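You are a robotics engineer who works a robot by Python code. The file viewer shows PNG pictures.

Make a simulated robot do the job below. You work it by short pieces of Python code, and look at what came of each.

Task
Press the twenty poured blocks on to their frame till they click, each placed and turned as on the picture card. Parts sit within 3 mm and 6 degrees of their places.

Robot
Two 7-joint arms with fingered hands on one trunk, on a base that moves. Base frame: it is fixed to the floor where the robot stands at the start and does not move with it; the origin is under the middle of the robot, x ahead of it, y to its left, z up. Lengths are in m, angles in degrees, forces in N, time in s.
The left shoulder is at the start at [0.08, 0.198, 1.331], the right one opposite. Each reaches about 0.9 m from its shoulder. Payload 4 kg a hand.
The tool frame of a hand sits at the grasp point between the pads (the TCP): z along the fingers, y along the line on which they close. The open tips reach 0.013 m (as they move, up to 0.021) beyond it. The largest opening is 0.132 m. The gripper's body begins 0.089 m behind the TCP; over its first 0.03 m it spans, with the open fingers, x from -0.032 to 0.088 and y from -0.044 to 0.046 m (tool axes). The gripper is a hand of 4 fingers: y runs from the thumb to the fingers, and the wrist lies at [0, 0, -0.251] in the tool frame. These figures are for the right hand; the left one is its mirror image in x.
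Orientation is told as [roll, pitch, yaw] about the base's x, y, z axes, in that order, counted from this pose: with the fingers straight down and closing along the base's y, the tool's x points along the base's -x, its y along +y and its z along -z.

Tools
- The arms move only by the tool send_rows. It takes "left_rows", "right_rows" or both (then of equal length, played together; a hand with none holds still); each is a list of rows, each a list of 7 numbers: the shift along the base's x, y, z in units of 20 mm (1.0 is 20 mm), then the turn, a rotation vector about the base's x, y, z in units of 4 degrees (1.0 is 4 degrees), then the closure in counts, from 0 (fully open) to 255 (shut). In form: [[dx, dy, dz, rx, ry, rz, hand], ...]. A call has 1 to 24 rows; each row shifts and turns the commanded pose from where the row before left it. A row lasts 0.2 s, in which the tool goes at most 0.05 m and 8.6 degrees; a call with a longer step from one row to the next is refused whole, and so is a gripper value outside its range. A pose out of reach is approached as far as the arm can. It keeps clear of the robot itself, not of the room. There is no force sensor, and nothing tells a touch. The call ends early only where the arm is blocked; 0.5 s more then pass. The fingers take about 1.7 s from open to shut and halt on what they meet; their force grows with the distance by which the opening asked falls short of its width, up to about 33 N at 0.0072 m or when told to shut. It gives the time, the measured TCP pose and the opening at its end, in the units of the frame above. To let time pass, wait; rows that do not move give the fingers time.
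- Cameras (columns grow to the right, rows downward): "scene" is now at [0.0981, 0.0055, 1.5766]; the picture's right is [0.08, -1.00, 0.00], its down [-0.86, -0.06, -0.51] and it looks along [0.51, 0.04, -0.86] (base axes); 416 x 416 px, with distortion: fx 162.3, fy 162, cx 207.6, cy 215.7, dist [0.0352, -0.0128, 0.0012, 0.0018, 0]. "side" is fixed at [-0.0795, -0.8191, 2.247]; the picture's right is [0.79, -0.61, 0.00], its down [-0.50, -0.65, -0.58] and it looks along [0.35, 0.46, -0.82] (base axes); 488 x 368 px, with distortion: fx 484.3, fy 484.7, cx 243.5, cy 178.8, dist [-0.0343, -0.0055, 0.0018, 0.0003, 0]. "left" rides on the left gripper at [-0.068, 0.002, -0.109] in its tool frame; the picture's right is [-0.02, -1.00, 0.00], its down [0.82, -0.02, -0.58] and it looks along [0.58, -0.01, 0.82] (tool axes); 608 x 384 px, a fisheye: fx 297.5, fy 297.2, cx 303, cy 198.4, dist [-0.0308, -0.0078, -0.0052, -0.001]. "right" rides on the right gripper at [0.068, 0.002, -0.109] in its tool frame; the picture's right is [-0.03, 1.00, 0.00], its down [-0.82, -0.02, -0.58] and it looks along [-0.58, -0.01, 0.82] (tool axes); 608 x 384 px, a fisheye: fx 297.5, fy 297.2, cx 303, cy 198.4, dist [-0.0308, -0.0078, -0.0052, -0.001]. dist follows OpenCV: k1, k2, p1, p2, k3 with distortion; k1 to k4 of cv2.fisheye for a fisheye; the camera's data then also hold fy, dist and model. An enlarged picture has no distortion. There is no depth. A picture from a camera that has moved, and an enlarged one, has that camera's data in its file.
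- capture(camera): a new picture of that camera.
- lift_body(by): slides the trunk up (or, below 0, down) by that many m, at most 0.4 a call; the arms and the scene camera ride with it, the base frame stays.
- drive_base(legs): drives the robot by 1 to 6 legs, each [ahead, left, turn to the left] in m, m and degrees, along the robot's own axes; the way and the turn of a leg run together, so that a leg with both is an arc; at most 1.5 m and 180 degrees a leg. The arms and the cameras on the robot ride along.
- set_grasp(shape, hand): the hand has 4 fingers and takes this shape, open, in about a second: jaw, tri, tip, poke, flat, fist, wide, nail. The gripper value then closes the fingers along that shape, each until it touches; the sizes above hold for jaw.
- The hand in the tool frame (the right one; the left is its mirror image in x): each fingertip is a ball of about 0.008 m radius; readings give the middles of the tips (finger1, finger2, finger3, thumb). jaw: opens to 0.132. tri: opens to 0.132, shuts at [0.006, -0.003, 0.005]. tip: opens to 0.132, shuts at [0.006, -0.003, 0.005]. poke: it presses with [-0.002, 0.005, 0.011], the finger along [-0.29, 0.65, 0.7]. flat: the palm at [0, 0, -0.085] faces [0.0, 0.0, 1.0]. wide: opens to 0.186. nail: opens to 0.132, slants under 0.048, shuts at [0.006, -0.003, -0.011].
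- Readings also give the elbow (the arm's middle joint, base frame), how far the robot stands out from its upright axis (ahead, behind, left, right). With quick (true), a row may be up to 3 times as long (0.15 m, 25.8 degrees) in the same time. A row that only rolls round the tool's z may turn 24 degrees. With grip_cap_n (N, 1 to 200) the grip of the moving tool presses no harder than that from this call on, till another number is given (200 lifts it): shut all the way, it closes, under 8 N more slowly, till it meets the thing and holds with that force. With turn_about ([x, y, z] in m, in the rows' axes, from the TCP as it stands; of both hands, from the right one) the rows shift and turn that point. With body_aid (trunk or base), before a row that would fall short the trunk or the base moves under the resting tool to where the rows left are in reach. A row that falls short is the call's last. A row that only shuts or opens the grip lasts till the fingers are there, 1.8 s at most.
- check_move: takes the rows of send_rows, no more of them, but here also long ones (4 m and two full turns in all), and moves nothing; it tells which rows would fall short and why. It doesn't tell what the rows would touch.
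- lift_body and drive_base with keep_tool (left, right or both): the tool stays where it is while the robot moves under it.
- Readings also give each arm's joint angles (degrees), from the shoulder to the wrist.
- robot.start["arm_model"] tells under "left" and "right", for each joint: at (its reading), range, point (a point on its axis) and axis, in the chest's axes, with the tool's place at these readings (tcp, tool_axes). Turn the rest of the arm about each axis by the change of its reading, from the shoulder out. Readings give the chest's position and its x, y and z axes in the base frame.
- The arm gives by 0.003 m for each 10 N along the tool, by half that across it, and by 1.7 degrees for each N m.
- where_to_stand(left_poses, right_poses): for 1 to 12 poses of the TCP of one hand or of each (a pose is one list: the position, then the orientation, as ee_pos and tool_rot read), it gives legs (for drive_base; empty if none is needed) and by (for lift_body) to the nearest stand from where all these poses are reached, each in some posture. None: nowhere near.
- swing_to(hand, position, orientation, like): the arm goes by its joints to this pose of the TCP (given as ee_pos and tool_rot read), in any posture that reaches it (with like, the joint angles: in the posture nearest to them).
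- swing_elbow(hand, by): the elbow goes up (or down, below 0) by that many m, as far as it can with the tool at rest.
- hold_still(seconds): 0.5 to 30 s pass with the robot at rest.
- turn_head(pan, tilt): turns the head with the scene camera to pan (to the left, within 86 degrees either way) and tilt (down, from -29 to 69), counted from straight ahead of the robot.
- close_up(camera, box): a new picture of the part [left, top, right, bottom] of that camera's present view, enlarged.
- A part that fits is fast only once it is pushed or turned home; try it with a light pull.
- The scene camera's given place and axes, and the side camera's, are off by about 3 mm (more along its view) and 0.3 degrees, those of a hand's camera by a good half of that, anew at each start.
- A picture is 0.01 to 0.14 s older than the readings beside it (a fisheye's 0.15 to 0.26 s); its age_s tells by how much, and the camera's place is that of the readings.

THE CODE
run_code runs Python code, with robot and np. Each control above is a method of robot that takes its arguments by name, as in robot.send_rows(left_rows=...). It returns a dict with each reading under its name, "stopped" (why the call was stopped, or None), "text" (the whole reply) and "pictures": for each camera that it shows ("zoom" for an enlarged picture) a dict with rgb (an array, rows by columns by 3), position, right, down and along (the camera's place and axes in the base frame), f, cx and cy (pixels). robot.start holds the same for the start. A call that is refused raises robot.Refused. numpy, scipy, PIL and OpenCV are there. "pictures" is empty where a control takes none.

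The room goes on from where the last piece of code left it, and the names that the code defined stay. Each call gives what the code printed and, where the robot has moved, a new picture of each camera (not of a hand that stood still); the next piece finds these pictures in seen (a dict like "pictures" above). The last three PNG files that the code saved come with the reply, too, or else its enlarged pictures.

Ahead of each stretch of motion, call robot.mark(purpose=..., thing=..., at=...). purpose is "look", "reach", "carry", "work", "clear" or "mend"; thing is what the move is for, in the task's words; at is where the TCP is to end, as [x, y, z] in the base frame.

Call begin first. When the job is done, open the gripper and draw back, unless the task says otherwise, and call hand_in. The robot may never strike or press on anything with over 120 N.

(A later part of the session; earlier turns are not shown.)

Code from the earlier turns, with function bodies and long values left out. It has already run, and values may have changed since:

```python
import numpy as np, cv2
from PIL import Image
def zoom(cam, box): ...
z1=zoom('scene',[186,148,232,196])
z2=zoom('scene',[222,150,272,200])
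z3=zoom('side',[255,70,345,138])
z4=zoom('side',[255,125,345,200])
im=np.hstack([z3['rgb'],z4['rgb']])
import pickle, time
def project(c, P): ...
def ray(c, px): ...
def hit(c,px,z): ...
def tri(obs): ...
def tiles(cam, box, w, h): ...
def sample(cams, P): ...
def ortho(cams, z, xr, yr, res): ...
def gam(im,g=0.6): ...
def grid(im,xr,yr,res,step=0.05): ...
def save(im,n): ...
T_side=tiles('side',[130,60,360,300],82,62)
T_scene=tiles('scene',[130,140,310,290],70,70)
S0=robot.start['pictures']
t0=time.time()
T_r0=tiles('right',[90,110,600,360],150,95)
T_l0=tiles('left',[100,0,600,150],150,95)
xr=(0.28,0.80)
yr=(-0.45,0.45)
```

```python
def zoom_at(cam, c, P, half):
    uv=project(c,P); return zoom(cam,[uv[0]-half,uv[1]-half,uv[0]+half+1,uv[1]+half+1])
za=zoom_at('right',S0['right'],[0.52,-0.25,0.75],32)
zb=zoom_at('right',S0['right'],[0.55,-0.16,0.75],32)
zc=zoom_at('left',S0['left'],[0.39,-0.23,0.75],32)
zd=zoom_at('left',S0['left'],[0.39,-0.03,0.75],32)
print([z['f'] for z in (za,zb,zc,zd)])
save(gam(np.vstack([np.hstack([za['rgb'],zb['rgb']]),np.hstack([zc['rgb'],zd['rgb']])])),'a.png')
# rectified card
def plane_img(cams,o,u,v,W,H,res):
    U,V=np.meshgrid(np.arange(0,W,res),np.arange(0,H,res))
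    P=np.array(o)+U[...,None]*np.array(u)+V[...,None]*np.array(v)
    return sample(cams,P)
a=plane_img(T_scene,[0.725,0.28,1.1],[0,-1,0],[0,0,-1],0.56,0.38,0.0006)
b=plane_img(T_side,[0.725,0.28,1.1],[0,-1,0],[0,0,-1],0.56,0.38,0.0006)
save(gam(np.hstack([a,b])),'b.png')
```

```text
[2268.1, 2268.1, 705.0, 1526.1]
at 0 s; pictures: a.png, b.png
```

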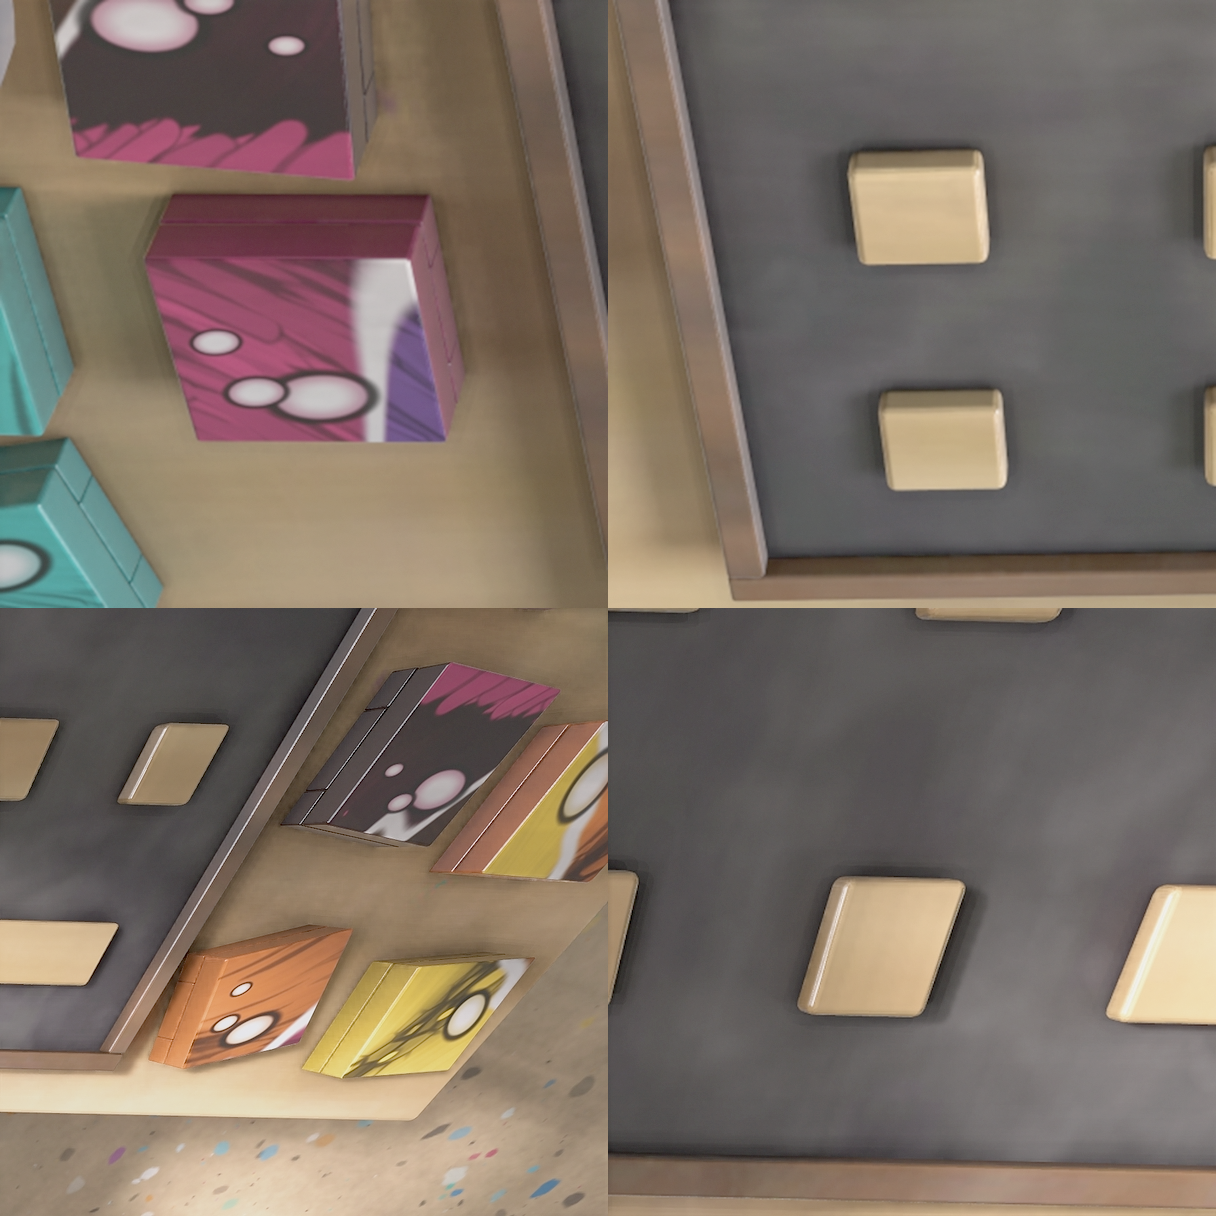

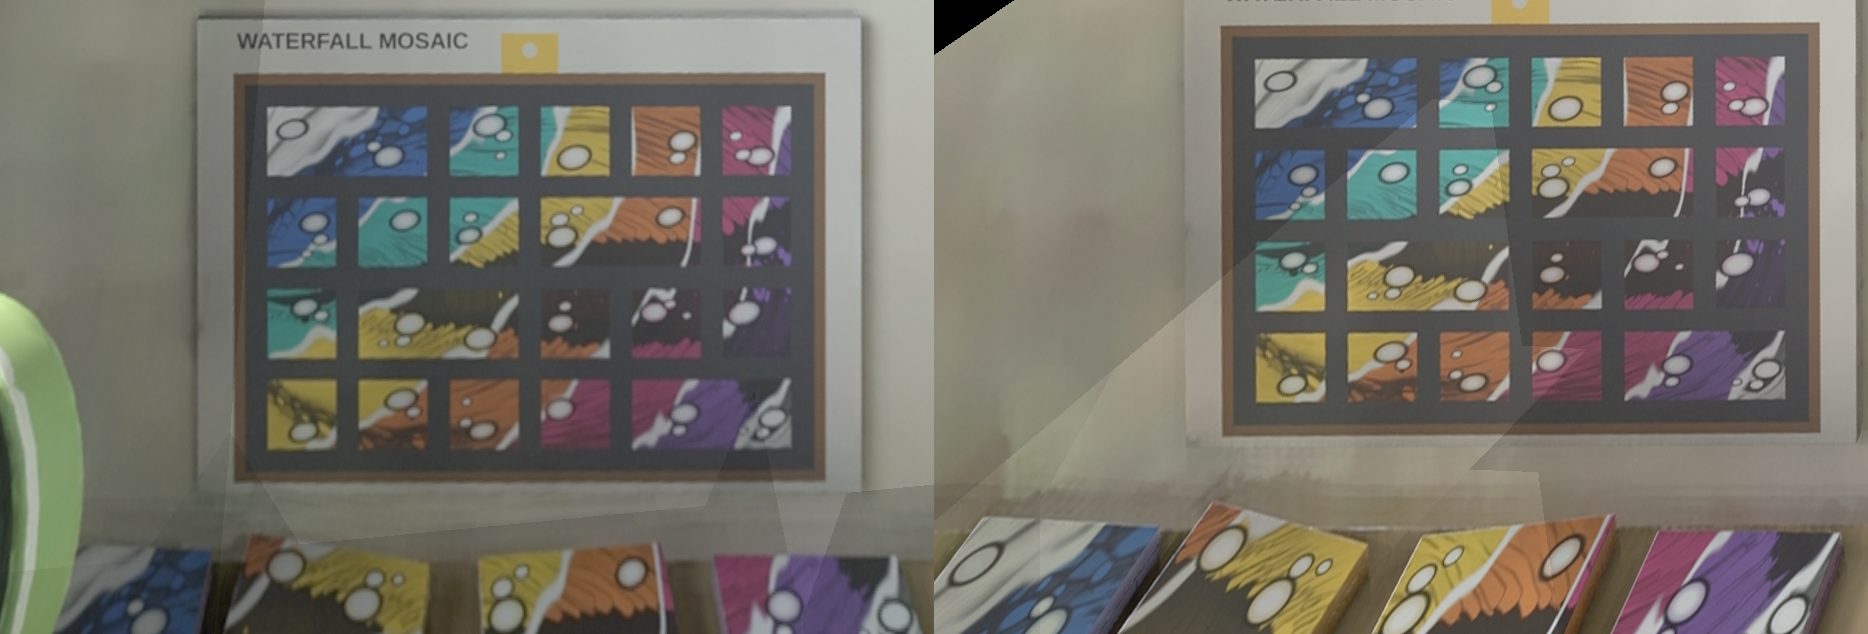

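```python
from scipy.optimize import least_squares
from scipy.ndimage import gaussian_filter1d
from scipy.spatial.transform import Rotation as Rot
# cells: (row, first col, ncols); row 0 = far, col 0 = left
CELLS=[(0,0,2),(0,2,1),(0,3,1),(0,4,1),(0,5,1),(1,0,1),(1,1,1),(1,2,1),(1,3,2),(1,5,1),(2,0,1),(2,1,2),(2,3,1),(2,4,1),(2,5,1),(3,0,1),(3,1,1),(3,2,1),(3,3,1),(3,4,2)]
def cell_xy(cell,p=0.064):
    r,c,n=cell; return np.array([(1.5-r)*p,(2.5-c-(n-1)/2)*p])
def strip(cams,A,B,nrm,w,res=0.0001,n=12):
    t=np.linspace(0,1,n)[:,None,None]; s=np.arange(-w,w+res/2,res)[None,:,None]
    P=A+(B-A)*t+nrm*s
    return sample(cams,P).astype(float), s.ravel()
def peg_edges(cams,cx,cy,z,hx,hy,w=0.009):
    out={}
    for nm,nr,h,l in (('+x',(1,0,0),hx,hy),('-x',(-1,0,0),hx,hy),('+y',(0,1,0),hy,hx),('-y',(0,-1,0),hy,hx)):
        nr=np.array(nr,float); tg=np.array([-nr[1],nr[0],0]); C=np.array([cx,cy,z])+nr*h
        im,s=strip(cams,C-tg*(l-0.008),C+tg*(l-0.008),nr,w)
        if (im.sum(-1)==0).any(): continue
        pr=np.median(im[...,0],0)
        g=gaussian_filter1d(pr,2,order=1); i=np.argmin(g)
        inner=np.median(im[:,:20].reshape(-1,3),0); outer=np.median(im[:,-15:].reshape(-1,3),0)
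        if not(inner[0]>inner[1]>inner[2] and inner[0]>1.25*inner[2] and inner[0]>1.6*outer[0] and abs(outer[0]-outer[2])<0.25*outer[0]+5): continue
        if 0<i<len(g)-1:
            di=0.5*(g[i-1]-g[i+1])/(g[i-1]-2*g[i]+g[i+1]); out[nm]=(C+nr*(s[i]+di*0.0001))
    return out
PE={}
for nm,T,c0 in (('side',T_side,(0.495,0.005)),('scene',T_scene,(0.492,0.0)),('right',T_r0,(0.492,0.002)),('left',T_l0,(0.49,0.002))):
    L=[]
    for cell in CELLS:
        xy=cell_xy(cell)+c0
        e=peg_edges(T,xy[0],xy[1],0.755,0.012,0.012+0.032*(cell[2]-1))
        for k,v in e.items(): L.append((cell,k,v))
    PE[nm]=L
    cp=T[0]['position']
    def res(q):
        x0,y0,th,p,h,dz=q; out=[]
        for cell,k,v in L:
            nr={'+x':(1,0),'-x':(-1,0),'+y':(0,1),'-y':(0,-1)}[k]; nr=np.array(nr,float)
            facing=(cp[:2]-v[:2])@nr>0
            vv=v+(v-cp)/(cp[2]-v[2])*(dz if facing else 0)
            R=np.array([[np.cos(th),np.sin(th)],[-np.sin(th),np.cos(th)]])
            l=R@(vv[:2]-[x0,y0])-cell_xy(cell,p)
            out.append((l@nr-h-(p/2*(cell[2]-1) if k[1]=='y' else 0))*1000)
        out.append((h-0.012)*100)
        return np.array(out)
    s=least_squares(res,[0.49,0,0,0.064,0.012,0.005],loss='soft_l1',f_scale=0.2)
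    x0,y0,th,p,h,dz=s.x
    zt=cp[2]-(cp[2]-0.755)*0.064/p
    cc=cp[:2]+(np.array([x0,y0])-cp[:2])*0.064/p
    print(nm,len(L),np.round([x0,y0,np.degrees(th),p,h,dz],5),'med',np.round(np.median(abs(s.fun)),3),' if pitch 64: z',round(zt,4),cc.round(4))
```

```text
side 56 [ 0.49494  0.00671  0.14298  0.06435  0.01221 -0.00214] med 0.223  if pitch 64: z 0.7631 [0.4918 0.0022]
scene 59 [ 4.9074e-01  1.6000e-04  4.5280e-02  6.4290e-02  1.2190e-02 -1.2100e-03] med 0.188  if pitch 64: z 0.7587 [4.89e-01 2.00e-04]
right 58 [ 0.4926   0.00399 -0.12903  0.06472  0.01195  0.00073] med 0.164  if pitch 64: z 0.7584 [0.4896 0.0027]
left 63 [0.4893  0.00156 0.11708 0.06449 0.01202 0.00413] med 0.084  if pitch 64: z 0.7576 [0.4888 0.0027]
at 0 s; pictures: none, as the robot has not moved
```

```python
a=zoom('side',[130,20,290,140]); b=zoom('scene',[60,120,180,240]); c=zoom('scene',[240,150,340,250]); d=zoom('side',[300,160,420,260])
ZS=(a,b,c,d)
im=np.zeros((2*416,2*488,3),np.uint8)
im[:372,:488]=a['rgb']; im[:416,488:488+416]=b['rgb']; im[416:416+372,:488]=d['rgb']; im[416:,488:488+416]=c['rgb']
save(cv2.resize(gam(im,0.8),None,fx=2,fy=2,interpolation=cv2.INTER_CUBIC),'a.png')
```

```text
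at 0 s; pictures: a.png
```

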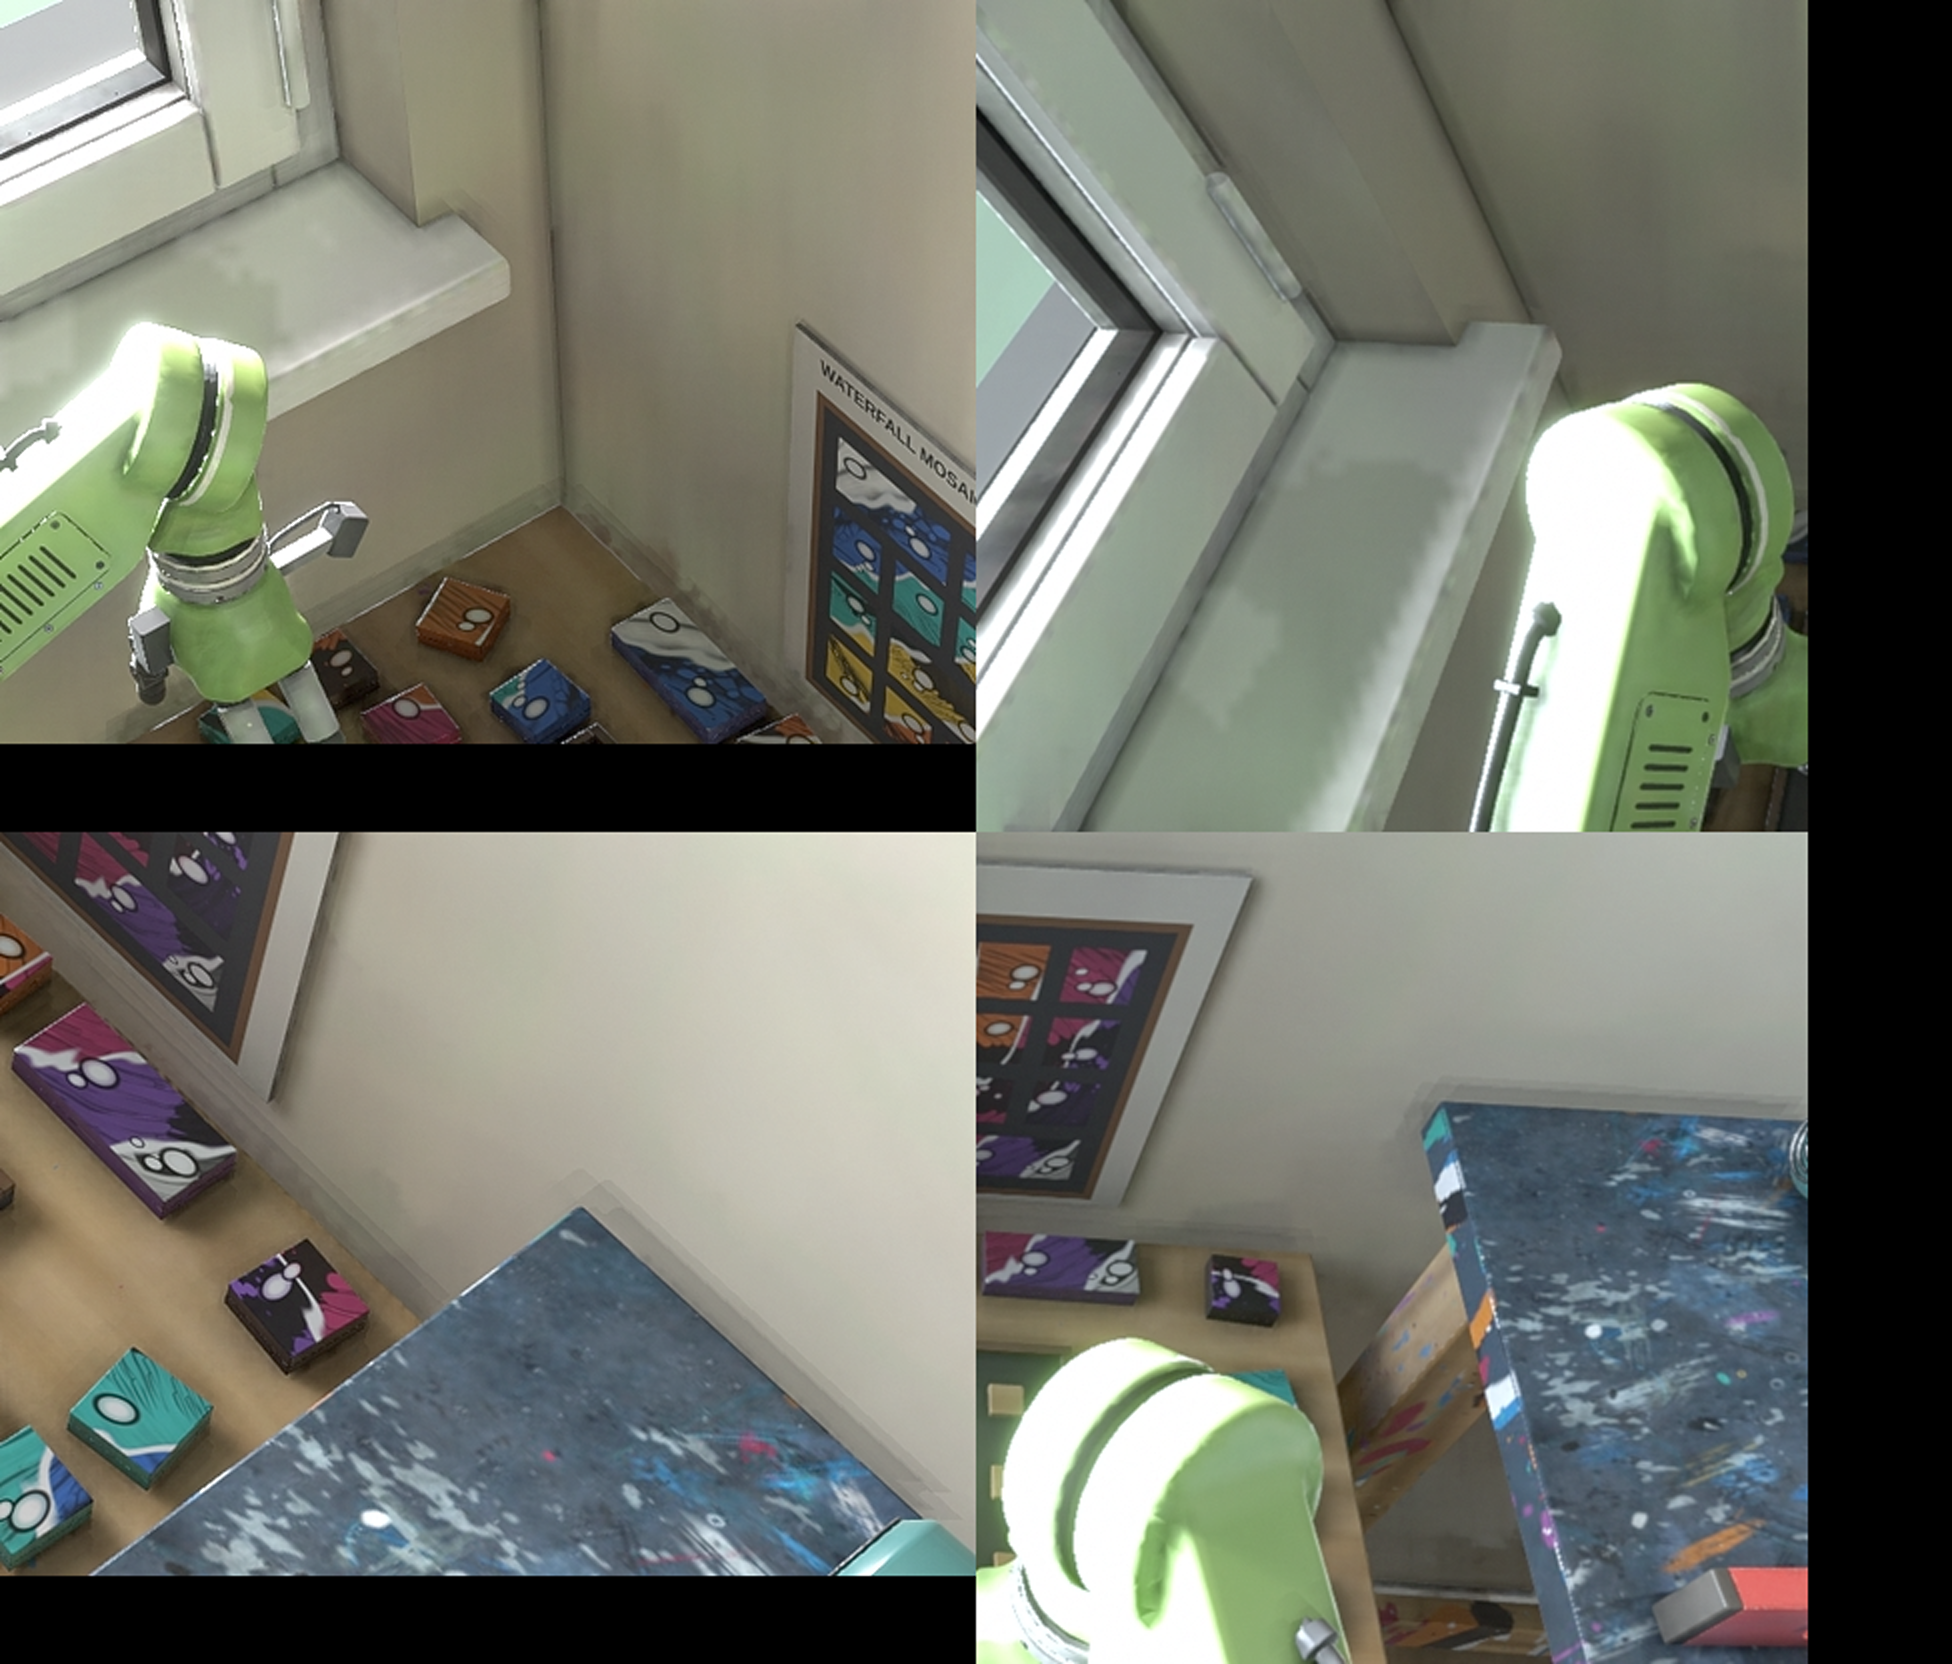

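```python
a,b,c,d=ZS
def T2(n,o): 
    P,e=tri(o); print(n,P.round(4),np.round(e,4)); return P
T2('sill corner',[(a,[507/2,260/2]),(b,[(1547-976)/2,326/2])])
T2('sill low corner',[(a,[510/2,293/2]),(b,[(1560-976)/2,358/2])])
T2('sill wall',[(a,[457/2,215/2]),(b,[(1469-976)/2,323/2])])
T2('reveal',[(a,[420/2,226/2]),(b,[(1455-976)/2,345/2])])
T2('bench corner',[(d,[583/2,(1208-832)/2]),(c,[(1442-976)/2,(1103-832)/2])])
T2('card low right',[(d,[270/2,(1102-832)/2]),(c,[(1120-976)/2,(1203-832)/2])])
T2('bench white spot',[(d,[376/2,(1519-832)/2]),(c,[(1593-976)/2,(1331-832)/2])])
print('table far left corner',hit(a,[560/2,505/2],0.742))
print('table far right corner',hit(c,[(1310-976)/2,(1255-832)/2],0.74))
print('left cam',project(a,S0['left']['position'])*2)
```

```text
sill corner [0.6932 0.3709 1.0109] [0.0031 0.0031]
sill low corner [0.6947 0.3728 0.9803] [0.0043 0.0043]
sill wall [0.6968 0.4307 1.0054] [0.0024 0.0024]
reveal [0.6678 0.4288 1.0124] [0.0028 0.0028]
bench corner [ 0.753  -0.4262  0.9031] [0.0038 0.0038]
card low right [ 0.7612 -0.2498  0.7684] [0.0027 0.0027]
bench white spot [ 0.5748 -0.4785  0.9049] [0.0032 0.0032]
table far left corner [0.7448636  0.40265082 0.742     ]
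table far right corner [ 0.74134795 -0.39946221  0.74      ]
left cam [325.63105422 559.68740751]
at 0 s; pictures: none, as the robot has not moved
```

```python
T_card=tiles('side',[255,72,345,196],72,55)
print(len(T_card),T_card[0]['f'])
res=0.0002
card=plane_img(T_card,[0.757,0.16,1.08],[0,-1,0],[0,0,-1],0.42,0.33,res)
save(gam(card),'a.png'); print(card.shape)
```

```text
6 3260.3
(1650, 2100, 3)
at 0 s; pictures: none, as the robot has not moved
```

View /workdir/runs/start0/a.png

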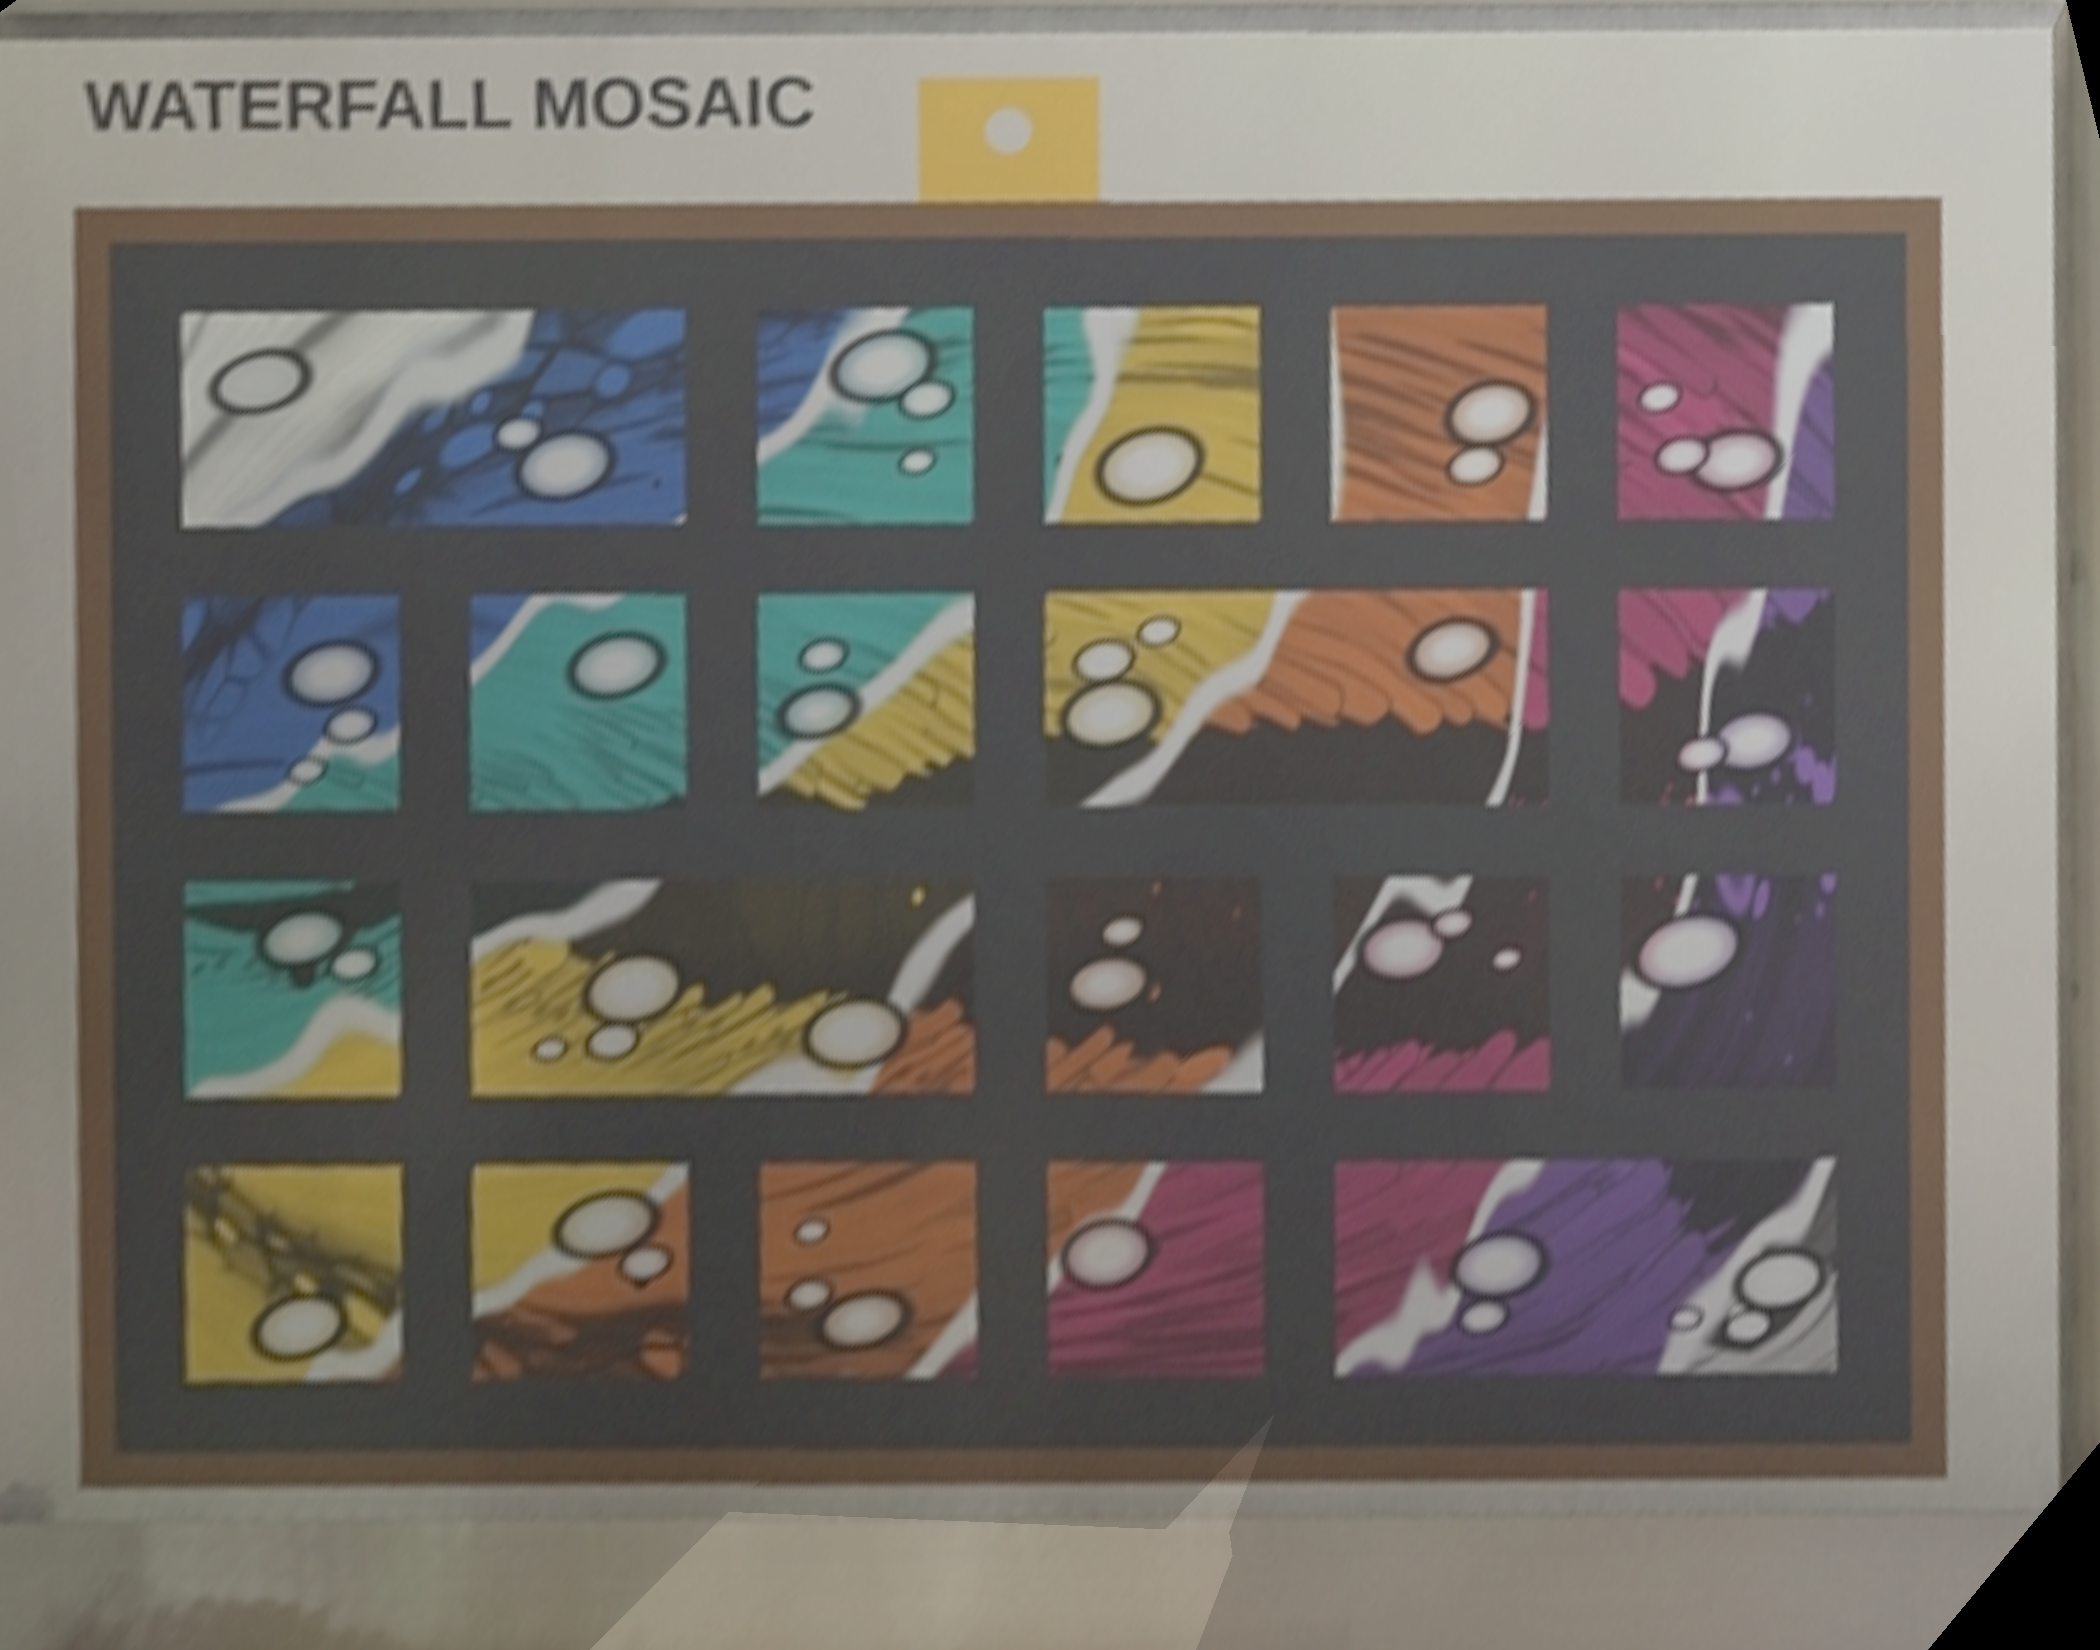

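```python
from scipy.ndimage import map_coordinates, gaussian_filter
src=np.float32([[0.12,0.184],[0.12,-0.184],[-0.12,-0.184],[-0.12,0.184]])
dst=np.float32([[181,311],[1833,302],[1837,1372],[186,1383]])
Hc=cv2.getPerspectiveTransform(src,dst).astype(float)
def Hm(H,p):
    p=np.asarray(p,float); q=p@H[:,:2].T+H[:,2]; return q[...,:2]/q[...,2:]
def half(cell): return np.array([0.024,0.024+0.032*(cell[2]-1)])
cf=card.astype(float)
def csample(p): 
    uv=Hm(Hc,p); return np.stack([map_coordinates(cf[...,k],[uv[...,1],uv[...,0]],order=1) for k in range(3)],-1)
obs=[]
for cell in CELLS:
    c0=cell_xy(cell); h=half(cell)
    for ax in (0,1):
        for sg in (1,-1):
            n=np.zeros(2); n[ax]=sg; tg=np.array([n[1],n[0]])
            for t in np.arange(-h[1-ax]+0.005,h[1-ax]-0.004,0.004):
                C=c0+n*h[ax]+tg*t; s=np.arange(-0.003,0.00301,0.0001)
                P=C+n*s[:,None,None]+tg*np.linspace(-0.0015,0.0015,7)[None,:,None]
                pr=csample(P).mean(1); d=pr[5:12].mean(0)-pr[-12:-5].mean(0)
                if d.max()<35: continue
                g=gaussian_filter1d(pr@np.maximum(d,0),2,order=1); i=np.argmin(g[10:-10])+10
                obs.append((Hm(Hc,C+n*s[i]),n,C@n))
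U=np.array([o[0] for o in obs]); N=np.array([o[1] for o in obs]); D=np.array([o[2] for o in obs])
Hi=np.linalg.inv(Hc); Hi/=Hi[2,2]
def rs(q):
    H=np.append(q[:8]*Hi.ravel()[:8]*0+Hi.ravel()[:8]+q[:8]*np.array([1e-6,1e-6,1e-3,1e-6,1e-6,1e-3,1e-6,1e-6]),1).reshape(3,3)
    rs.H=H
    return ((Hm(H,U)*N).sum(1)-D-q[8]*1e-3)*1000
s=least_squares(rs,np.zeros(9),loss='soft_l1',f_scale=0.15); rs(s.x); Hc=np.linalg.inv(rs.H)
print(len(obs),s.x.round(3),np.median(abs(s.fun)))
TR=0.0004
def tgrid(cell,m=0.0012,res=TR):
    h=half(cell)-m
    xs=np.linspace(h[0],-h[0],int(round(2*h[0]/res))+1); ys=np.linspace(h[1],-h[1],int(round(2*h[1]/res))+1)
    Y,X=np.meshgrid(ys,xs); return np.stack([X,Y],-1)
TPL={cell:csample(tgrid(cell)+cell_xy(cell)) for cell in CELLS}
def Rz(a): 
    a=np.radians(a); return np.array([[np.cos(a),-np.sin(a),0],[np.sin(a),np.cos(a),0],[0,0,1]])
def blockpts(cell,pos,R,m=0.0012,res=TR):
    g=tgrid(cell,m,res); return np.asarray(pos)+g[...,0:1]*R[:,0]+g[...,1:2]*R[:,1]
def ncc(a,b):
    a=a-a.mean((0,1)); b=b-b.mean((0,1)); return (a*b).sum()/np.sqrt((a*a).sum()*(b*b).sum()+1e-9)
def match(cams,cell,p0,yaw0,z,rng=0.012,yrng=10,res=0.0008):
    tp=cv2.resize(TPL[cell].astype(np.float32),None,fx=TR/res,fy=TR/res,interpolation=cv2.INTER_AREA)
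    best=(-1,)
    for yaw in np.arange(yaw0-yrng,yaw0+yrng+.1,2):
        R=Rz(yaw); h=half(cell)-0.0012
        nx=tp.shape[0]+2*int(rng/res); ny=tp.shape[1]+2*int(rng/res)
        Y,X=np.meshgrid(((ny-1)/2-np.arange(ny))*res,((nx-1)/2-np.arange(nx))*res)
        P=np.array([p0[0],p0[1],z])+X[...,None]*R[:,0]+Y[...,None]*R[:,1]
        im=sample(cams,P).astype(np.float32)
        m=cv2.matchTemplate(im,tp,cv2.TM_CCOEFF_NORMED); _,v,_,loc=cv2.minMaxLoc(m)
        if v>best[0]:
            k=int(rng/res); p=np.array([p0[0],p0[1],z])+(k-loc[1])*res*R[:,0]+(k-loc[0])*res*R[:,1]
            best=(v,p,yaw)
    return best
def fsample(cams,P):
    # float sampling from the best tile
    out=np.zeros(P.shape,np.float32); best=np.zeros(P.shape[:2])
    for c in cams:
        uv=project(c,P); h,w=c['rgb'].shape[:2]
        m=np.minimum(np.minimum(uv[...,0],w-1-uv[...,0]),np.minimum(uv[...,1],h-1-uv[...,1]))
        k=m>best
        if not k.any(): continue
        if 'fl' not in c: c['fl']=cv2.GaussianBlur(c['rgb'].astype(np.float32),(0,0),0.7)
        for ch in range(3): out[...,ch][k]=map_coordinates(c['fl'][...,ch],[uv[...,1][k],uv[...,0][k]],order=1)
        best[k]=m[k]
    return out,best>0
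def refine(cams,cell,p,R0,free=(0,1,5),mask=None,sig=(3,1.5)):
    p=np.array(p,float); q=np.zeros(6); free=list(free)
    cams=[c for c in cams if (lambda uv:(uv[0]>-400)&(uv[0]<1000)&(uv[1]>-400)&(uv[1]<1000))(project(c,p))]
    def pose(q): return p+q[:3]*1e-3, Rot.from_rotvec(np.radians(q[3:])).as_matrix()@R0
    for sg in sig:
        def hp(im): 
            im=im.astype(np.float32); return cv2.GaussianBlur(im,(0,0),sg)-cv2.GaussianBlur(im,(0,0),sg*4)
        tp=hp(TPL[cell])
        _,ok=fsample(cams,blockpts(cell,*pose(q)))
        ok=cv2.erode(ok.astype(np.uint8),np.ones((15,15),np.uint8))>0
        if mask is not None: ok&=mask
        ok[1::2]=False; ok[:,1::2]=False
        t=tp[ok]; t=t/t.std()
        def rs(x):
            qq=q.copy(); qq[free]=x
            im,_=fsample(cams,blockpts(cell,*pose(qq))); a=hp(im)[ok]
            return (a/(a.std()+1e-6)-t).ravel()
        def jac(x):
            J=[]
            for i in range(len(x)):
                e=np.zeros(len(x)); e[i]=0.1; J.append((rs(x+e)-rs(x-e))/0.2)
            return np.array(J).T
        s=least_squares(rs,q[free],jac=jac,loss='soft_l1',f_scale=0.5,max_nfev=12,xtol=1e-3,ftol=1e-4); q[free]=s.x
    P,R=pose(q); return P,R,1-0.5*np.mean(s.fun**2)
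def yawof(R): return np.degrees(np.arctan2(R[1,0],R[0,0]))
B={'L1':((0,4,1),(0.62,0.345),30),'L2':((1,0,1),(0.62,0.26),-86),'L3':((2,3,1),(0.525,0.365),-90),'L4':((3,3,1),(0.54,0.29),-4),
'L5':((2,0,1),(0.455,0.355),188),'L6':((2,5,1),(0.457,0.285),78),'L7':((1,2,1),(0.37,0.35),100),'L8':((0,3,1),(0.385,0.265),105),
'R0':((1,5,1),(0.705,-0.335),-92),'R1':((1,1,1),(0.60,-0.33),190),'R2':((0,5,1),(0.535,-0.255),180),'R3':((0,2,1),(0.535,-0.33),-90),
'R4':((2,4,1),(0.465,-0.258),173),'R5':((3,1,1),(0.455,-0.33),90),'R6':((3,2,1),(0.38,-0.25),15),'R7':((3,0,1),(0.378,-0.335),95),
'F1':((0,0,2),(0.715,0.22),0),'F2':((2,1,2),(0.715,0.09),173),'F3':((1,3,2),(0.715,-0.055),3),'F4':((3,4,2),(0.715,-0.2),0)}
EST={}
for b,(cell,p0,y0) in B.items():
    line=b
    for nm,T in (('side',T_side),('right',T_r0),('left',T_l0),('scene',T_scene)):
        v,p,yaw=match(T,cell,p0,y0,0.758 if nm!='side' else 0.763,rng=0.02)
        if v>0.55:
            P,R,sc=refine(T,cell,p,Rz(yaw)); EST[b,nm]=(P,yawof(R),sc)
            line+=' | %s %.2f/%.2f %.4f %.4f %.1f'%(nm,v,sc,P[0],P[1],yawof(R))
    print(line)
```

```text
623 [ 0.202 -0.846  0.487 -0.336  0.013  0.24   0.561  1.006 -0.063] 0.1033631713060623
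L1 | side 0.98/0.98 0.6225 0.3457 29.8 | right 0.76/0.77 0.6214 0.3457 29.6
L2 | side 0.96/0.98 0.6192 0.2528 -85.9
L3 | right 0.84/0.81 0.5216 0.3609 -89.3
L4 | side 0.92/0.93 0.5387 0.2873 -4.2 | right 0.72/0.46 0.5371 0.2877 -5.5
L5 | right 0.77/0.72 0.4552 0.3555 -172.5 | left 0.98/0.98 0.4533 0.3557 -171.8
L6 | right 0.89/0.84 0.4583 0.2817 78.6 | left 0.98/0.98 0.4567 0.2819 78.9
L7 | side 0.94/0.93 0.3716 0.3454 100.8 | right 0.67/0.24 0.3723 0.3487 101.7 | left 0.95/0.96 0.3687 0.3466 100.9
L8 | side 0.97/0.96 0.3855 0.2595 106.8 | right 0.72/0.72 0.3841 0.2607 107.0 | left 0.93/0.97 0.3828 0.2608 106.2
R0 | side 0.98/0.99 0.7017 -0.3351 -95.2 | right 0.87/0.79 0.6962 -0.3352 -95.7 | scene 0.98/0.93 0.6983 -0.3390 -95.4
R1 | side 0.95/0.99 0.6016 -0.3337 -170.3 | right 0.59/0.63 0.5968 -0.3332 -170.4
R2 | side 0.98/0.99 0.5337 -0.2545 178.4 | right 0.98/0.99 0.5297 -0.2542 178.0 | left 0.98/0.99 0.5299 -0.2539 178.2
R3 | side 0.98/0.99 0.5297 -0.3309 -92.5
R4 | side 0.98/0.99 0.4644 -0.2572 172.3 | right 0.98/0.99 0.4607 -0.2563 172.2 | left 0.98/0.98 0.4608 -0.2561 172.3
R5 | side 0.98/0.99 0.4527 -0.3321 87.5 | left 0.98/0.99 0.4490 -0.3309 87.4 | scene 0.56/0.05 0.4647 -0.3255 99.5
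R6 | side 0.87/0.93 0.3794 -0.2548 15.7 | right 0.90/0.96 0.3761 -0.2534 15.5 | left 0.90/0.95 0.3761 -0.2534 15.6
R7 | side 0.90/0.96 0.3743 -0.3385 95.9 | left 0.89/0.97 0.3708 -0.3371 95.9
F1 | side 0.99/0.99 0.7148 0.2157 -1.7 | scene 0.74/0.43 0.7128 0.2125 -1.9
F2 | side 0.95/0.97 0.7147 0.0847 172.2 | right 0.79/0.68 0.7118 0.0834 172.3 | scene 0.95/0.93 0.7122 0.0814 172.1
F3 | side 0.94/0.98 0.7136 -0.0611 3.7 | right 0.89/0.94 0.7102 -0.0620 3.3 | scene 0.97/0.93 0.7109 -0.0644 3.4
F4 | side 0.97/0.98 0.7115 -0.2013 -0.7 | right 0.96/0.98 0.7071 -0.2018 -0.8 | scene 0.96/0.95 0.7084 -0.2049 -0.7
at 0 s; pictures: none, as the robot has not moved
```

```python
# side-camera correction by the hand cameras
A=[];Y=[]
for b in B:
    for nm in ('left','right'):
        if (b,'side') in EST and (b,nm) in EST and EST[b,nm][2]>0.78:
            p=EST[b,'side'][0]; A.append([1,p[0],p[1]]); Y.append(EST[b,nm][0][:2]-p[:2])
A=np.array(A);Y=np.array(Y); Cs=np.linalg.lstsq(A,Y,rcond=None)[0]; print(Cs.round(4),(A@Cs-Y).std(0))
BP={}
for b in B:
    if (b,'side') in EST: p,yw,_=EST[b,'side']; p=p[:2]+np.array([1,p[0],p[1]])@Cs
    elif (b,'left') in EST: p,yw,_=EST[b,'left']; p=p[:2]
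    else: p,yw,_=EST[b,'right']; p=p[:2]-[0.0015,0]
    BP[b]=(p,yw); 
def boxdist(pt,b):
    p,yw=BP[b]; l=Rz(yw)[:2,:2].T@(pt-p); d=np.abs(l)-half(B[b][0]); return np.linalg.norm(np.maximum(d,0))+min(d.max(),0)
for b in B:
    p,yw=BP[b]; h=half(B[b][0]); R=Rz(yw)[:2,:2]; line='%s %s %s %.1f'%(b,B[b][0],p.round(4),yw)
    for ax,nm in ((0,'X'),(1,'Y')):
        cl={}
        for s1 in (1,-1):
            for s2 in (1,-1):
                l=np.zeros(2); l[ax]=s1*(h[ax]+0.008); l[1-ax]=s2*0.018; pt=p+R@l
                for o in B:
                    if o!=b: cl[o]=min(cl.get(o,1),boxdist(pt,o)-0.008)
                d=np.abs(pt-[0.4892,0.0027])-[0.144,0.208]; cl['fr']=min(cl.get('fr',1),np.linalg.norm(np.maximum(d,0))-0.008)
        line+='  | '+nm+': '+' '.join('%s %.1f'%(o,v*1000) for o,v in cl.items() if v<0.012)
    print(line)
AM=robot.start['arm_model']
def fk(hand,q,pts=False):
    m=AM[hand]; R=np.eye(3); t=np.zeros(3); PP=[]
    for i in range(7):
        a=np.array(m['axis'][i]); a=a/np.linalg.norm(a); p=np.array(m['point'][i]); PP.append(R@p+t)
        Ri=Rot.from_rotvec(a*np.radians(q[i]-m['at'][i])).as_matrix()
        t=t+R@(p-Ri@p); R=R@Ri
    T=np.array(m['tool_axes']).T
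    return (R@np.array(m['tcp'])+t,R@T,PP) if pts else (R@np.array(m['tcp'])+t,R@T)
R0T=np.diag([-1.,1,-1])
def Rtool(rpy): return Rot.from_euler('xyz',rpy,degrees=True).as_matrix()@R0T
def rpy(R): return Rot.from_matrix(R@R0T).as_euler('xyz',degrees=True)
def ik(hand,p,R,chest,q0):
    rg=np.array(AM[hand]['range']); q0=np.clip(q0,rg[:,0]+.01,rg[:,1]-.01)
    def rs(q):
        P,Rq=fk(hand,q); return np.r_[(P+chest-p)*1000,Rot.from_matrix(Rq@R.T).as_rotvec()*200,(q-q0)*0.003]
    s=least_squares(rs,q0,bounds=(rg[:,0],rg[:,1]),max_nfev=60)
    return s.x,np.linalg.norm(s.fun[:6])
for hand,yaw,qq in (('left',180,[0,0,40,30,60,100,0]),('right',0,[0,0,40,30,60,100,0])):
    sg=1 if hand=='left' else -1
    for dz in (0,-0.08,-0.12,-0.16,-0.2):
        line='%s %.2f'%(hand,dz)
        for p,tl in (((0.71,sg*0.06,0.755),6),((0.71,sg*0.21,0.755),6),((0.70,sg*0.335,0.755),6),((0.62,sg*0.34,0.755),0),((0.585,-sg*0.095,0.76),0),((0.457,-sg*0.16,0.76),0),((0.393,-sg*0.16,0.76),0),((0.393,sg*0.13,0.81),0),((0.375,sg*0.25,0.81),0)):
            q,e=ik(hand,np.array(p),Rtool([0,-tl,0])@R0T@Rtool([0,0,yaw]),np.array([0.0007,0.0012,1.3301+dz]),np.array(qq,float))
            line+=' %5.1f'%e
        print(line)
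```

```text
[[-0.0018  0.0036]
 [-0.0033 -0.0059]
 [ 0.0014 -0.0006]] [0.00036564 0.00015629]
L1 (0, 4, 1) [0.6191 0.3454] 29.8  | X:   | Y: 
L2 (1, 0, 1) [0.6157 0.2525] -85.9  | X: fr 0.6  | Y: 
L3 (2, 3, 1) [0.5201 0.3609] -89.3  | X: L4 9.8  | Y: L5 0.8
L4 (3, 3, 1) [0.5356 0.2875] -4.2  | X:   | Y: L3 8.2
L5 (2, 0, 1) [0.4533 0.3557] -171.8  | X: L3 0.8  | Y: L6 3.6
L6 (2, 5, 1) [0.4567 0.2819] 78.9  | X: L5 5.4  | Y: L8 8.2
L7 (1, 2, 1) [0.369  0.3466] 100.8  | X:   | Y: 
L8 (0, 3, 1) [0.3828 0.2607] 106.8  | X: fr 6.1  | Y: L6 6.2
R0 (1, 5, 1) [ 0.6971 -0.3355] -95.2  | X:   | Y: 
R1 (1, 1, 1) [ 0.5973 -0.3335] -170.3  | X: R3 4.6  | Y: 
R2 (0, 5, 1) [ 0.5298 -0.254 ] 178.4  | X: R4 2.6  | Y: fr 8.2
R3 (0, 2, 1) [ 0.5257 -0.3303] -92.5  | X:   | Y: R1 3.1
R4 (2, 4, 1) [ 0.4607 -0.2562] 172.3  | X: R2 3.3  | Y: R5 9.8 fr 8.8
R5 (3, 1, 1) [ 0.4489 -0.3311] 87.5  | X: R4 10.2  | Y: 
R6 (3, 2, 1) [ 0.376  -0.2533] 15.7  | X:   | Y: fr 4.3
R7 (3, 0, 1) [ 0.3708 -0.337 ] 95.9  | X:   | Y: R5 11.6
F1 (0, 0, 2) [0.711  0.2149] -1.7  | X:   | Y: F2 1.3
F2 (2, 1, 2) [0.7107 0.0839] 172.2  | X:   | Y: F1 1.3
F3 (1, 3, 2) [ 0.7094 -0.0617] 3.7  | X:   | Y: F4 11.0
F4 (3, 4, 2) [ 0.7071 -0.2018] -0.7  | X:   | Y: F3 10.5
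left 0.00  37.3  27.5  30.9   0.0  12.4   0.0   0.0   0.0   0.0
left -0.08  12.8   3.1   6.5   0.0   0.0   0.0   0.0   0.0   0.0
left -0.12   3.5   0.0   0.0   0.0   0.0   0.0   0.0   0.0   0.0
left -0.16   0.0   0.0   0.0   0.0   0.0   0.0   0.0   0.0   0.0
left -0.20   0.0   0.0   0.0   0.0   0.0   0.0   0.0  10.8  11.9
right 0.00  37.1  27.5  31.1   0.0  11.9   0.0   0.0   0.0   0.0
right -0.08  12.6   3.1   6.7   0.0   0.0   0.0   0.0   0.0   0.0
right -0.12   3.3   0.0   0.0   0.0   0.0   0.0   0.0   0.0   0.0
right -0.16   0.0   0.0   0.0   0.0   0.0   0.0   0.0   0.0   0.0
right -0.20   0.0   0.0   0.0   0.0   0.0   0.0   0.0  10.9  12.0
at 0 s; pictures: none, as the robot has not moved
```

```python
chest=np.array([0.0007,0.0012,1.3301-0.16])
for hand,yaw,qq in (('left',180,[0,0,40,60,60,110,0]),('right',0,[0,0,40,60,60,110,0])):
    sg=1 if hand=='left' else -1
    for p,tl in (((0.71,sg*0.06,0.755),6),((0.70,sg*0.335,0.755),6),((0.6,sg*0.33,0.755),0),((0.45,sg*0.33,0.755),0),((0.37,sg*0.33,0.755),0),((0.585,-sg*0.095,0.77),0),((0.457,-sg*0.16,0.77),0),((0.393,-sg*0.16,0.77),0),((0.393,sg*0.13,0.81),0),((0.375,sg*0.25,0.81),0)):
        q,e=ik(hand,np.array(p),Rtool([0,-tl,0])@R0T@Rtool([0,0,yaw]),chest,np.array(qq,float))
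        _,_,PP=fk(hand,q,True)
        rng=(yaw+(-172-q[6]),yaw+172-q[6]) if hand=='left' else (yaw-(172-q[6]),yaw+172+q[6])
        print(hand,p,q.round(0),round(e,2),np.round(rng),'elbow',(PP[3]+chest).round(2))
# wrist size
ch0=np.array(robot.start['chest position'])
ims=[]
for hand in ('left','right'):
    W=np.array(AM[hand]['point'][5])+ch0; W=np.array(robot.start[hand+'_ee_pos'])+Rtool(robot.start[hand+'_tool_rot'])@[0,0,-0.251]
    row=[]
    for cam,hf in (('side',52),('scene',48)):
        z=zoom_at(cam,S0[cam],W-[0,0,0.1],hf); im=z['rgb'].copy()
        uv=project(z,W); dist=(W-z['position'])@z['along']
        for r in (0.05,0.06): 
            d=(W-z['position']); d/=np.linalg.norm(d); e1=np.cross(d,[0,0,1]); e1/=np.linalg.norm(e1); e2=np.cross(d,e1)
            t=np.linspace(0,2*np.pi,60)[:,None]; cv2.polylines(im,[project(z,W+r*(np.cos(t)*e1+np.sin(t)*e2)).astype(np.int32)],True,(255,0,0),1)
        pad=np.zeros((416,488,3),np.uint8); pad[:im.shape[0],:im.shape[1]]=im; row.append(pad)
    ims.append(np.hstack(row))
save(cv2.resize(np.vstack(ims),None,fx=1.7,fy=1.7),'w.png')
```

```text
left (0.71, 0.06, 0.755) [-13.  63.  -1.  26. 148. 100.  72.] 0.0 [-64. 280.] elbow [0.39 0.13 1.05]
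left (0.7, 0.335, 0.755) [ 13.  55.   7.  31. 148. 105.  44.] 0.0 [-36. 308.] elbow [0.38 0.27 1.03]
left (0.6, 0.33, 0.755) [ 14.  27.  27.  53. 129. 136.  25.] 0.0 [-17. 327.] elbow [0.31 0.26 0.95]
left (0.45, 0.33, 0.755) [ 20. -11.  51.  77. 110. 159.   0.] 0.0 [  8. 352.] elbow [0.18 0.23 0.9 ]
left (0.37, 0.33, 0.755) [ 24. -30.  60.  88. 108. 162.  -7.] 0.0 [ 15. 359.] elbow [0.11 0.21 0.9 ]
left (0.585, -0.095, 0.77) [-30.  44.  15.  44. 134. 128.  74.] 0.0 [-66. 278.] elbow [0.32 0.06 0.99]
left (0.457, -0.16, 0.77) [-44.  26.  23.  64. 120. 148.  73.] 0.0 [-65. 279.] elbow [0.24 0.04 0.94]
left (0.393, -0.16, 0.77) [-49.  17.  25.  76. 106. 164.  65.] 0.0 [-57. 287.] elbow [0.2  0.06 0.91]
left (0.393, 0.13, 0.81) [-12. -41.  86.  73. 106. 164.  28.] 0.0 [-20. 324.] elbow [0.11 0.19 0.95]
left (0.375, 0.25, 0.81) [ 10. -47.  87.  78. 106. 164.   6.] 0.0 [  2. 346.] elbow [0.09 0.2  0.95]
right (0.71, -0.06, 0.755) [-13.  63.  -0.  27. 148. 100.  72.] 0.0 [-100.  244.] elbow [ 0.39 -0.13  1.05]
right (0.7, -0.335, 0.755) [ 13.  55.   6.  31. 148. 105.  44.] 0.0 [-128.  216.] elbow [ 0.38 -0.27  1.03]
right (0.6, -0.33, 0.755) [ 14.  27.  27.  53. 129. 136.  24.] 0.0 [-148.  196.] elbow [ 0.31 -0.25  0.95]
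right (0.45, -0.33, 0.755) [ 20. -11.  51.  76. 110. 159.   0.] 0.0 [-172.  172.] elbow [ 0.18 -0.23  0.9 ]
right (0.37, -0.33, 0.755) [ 25. -30.  60.  87. 108. 162.  -7.] 0.0 [-179.  165.] elbow [ 0.11 -0.21  0.9 ]
right (0.585, 0.095, 0.77) [-30.  43.  15.  44. 134. 128.  74.] 0.0 [-98. 246.] elbow [ 0.32 -0.06  0.99]
right (0.457, 0.16, 0.77) [-43.  26.  23.  64. 120. 148.  73.] 0.0 [-99. 245.] elbow [ 0.24 -0.04  0.94]
right (0.393, 0.16, 0.77) [-49.  17.  26.  76. 106. 164.  64.] 0.0 [-108.  236.] elbow [ 0.2  -0.06  0.91]
right (0.393, -0.13, 0.81) [-12. -41.  86.  73. 106. 164.  28.] 0.0 [-144.  200.] elbow [ 0.11 -0.19  0.95]
right (0.375, -0.25, 0.81) [ 10. -47.  87.  78. 106. 164.   5.] 0.0 [-167.  177.] elbow [ 0.09 -0.2   0.95]
at 0 s; pictures: w.png
```

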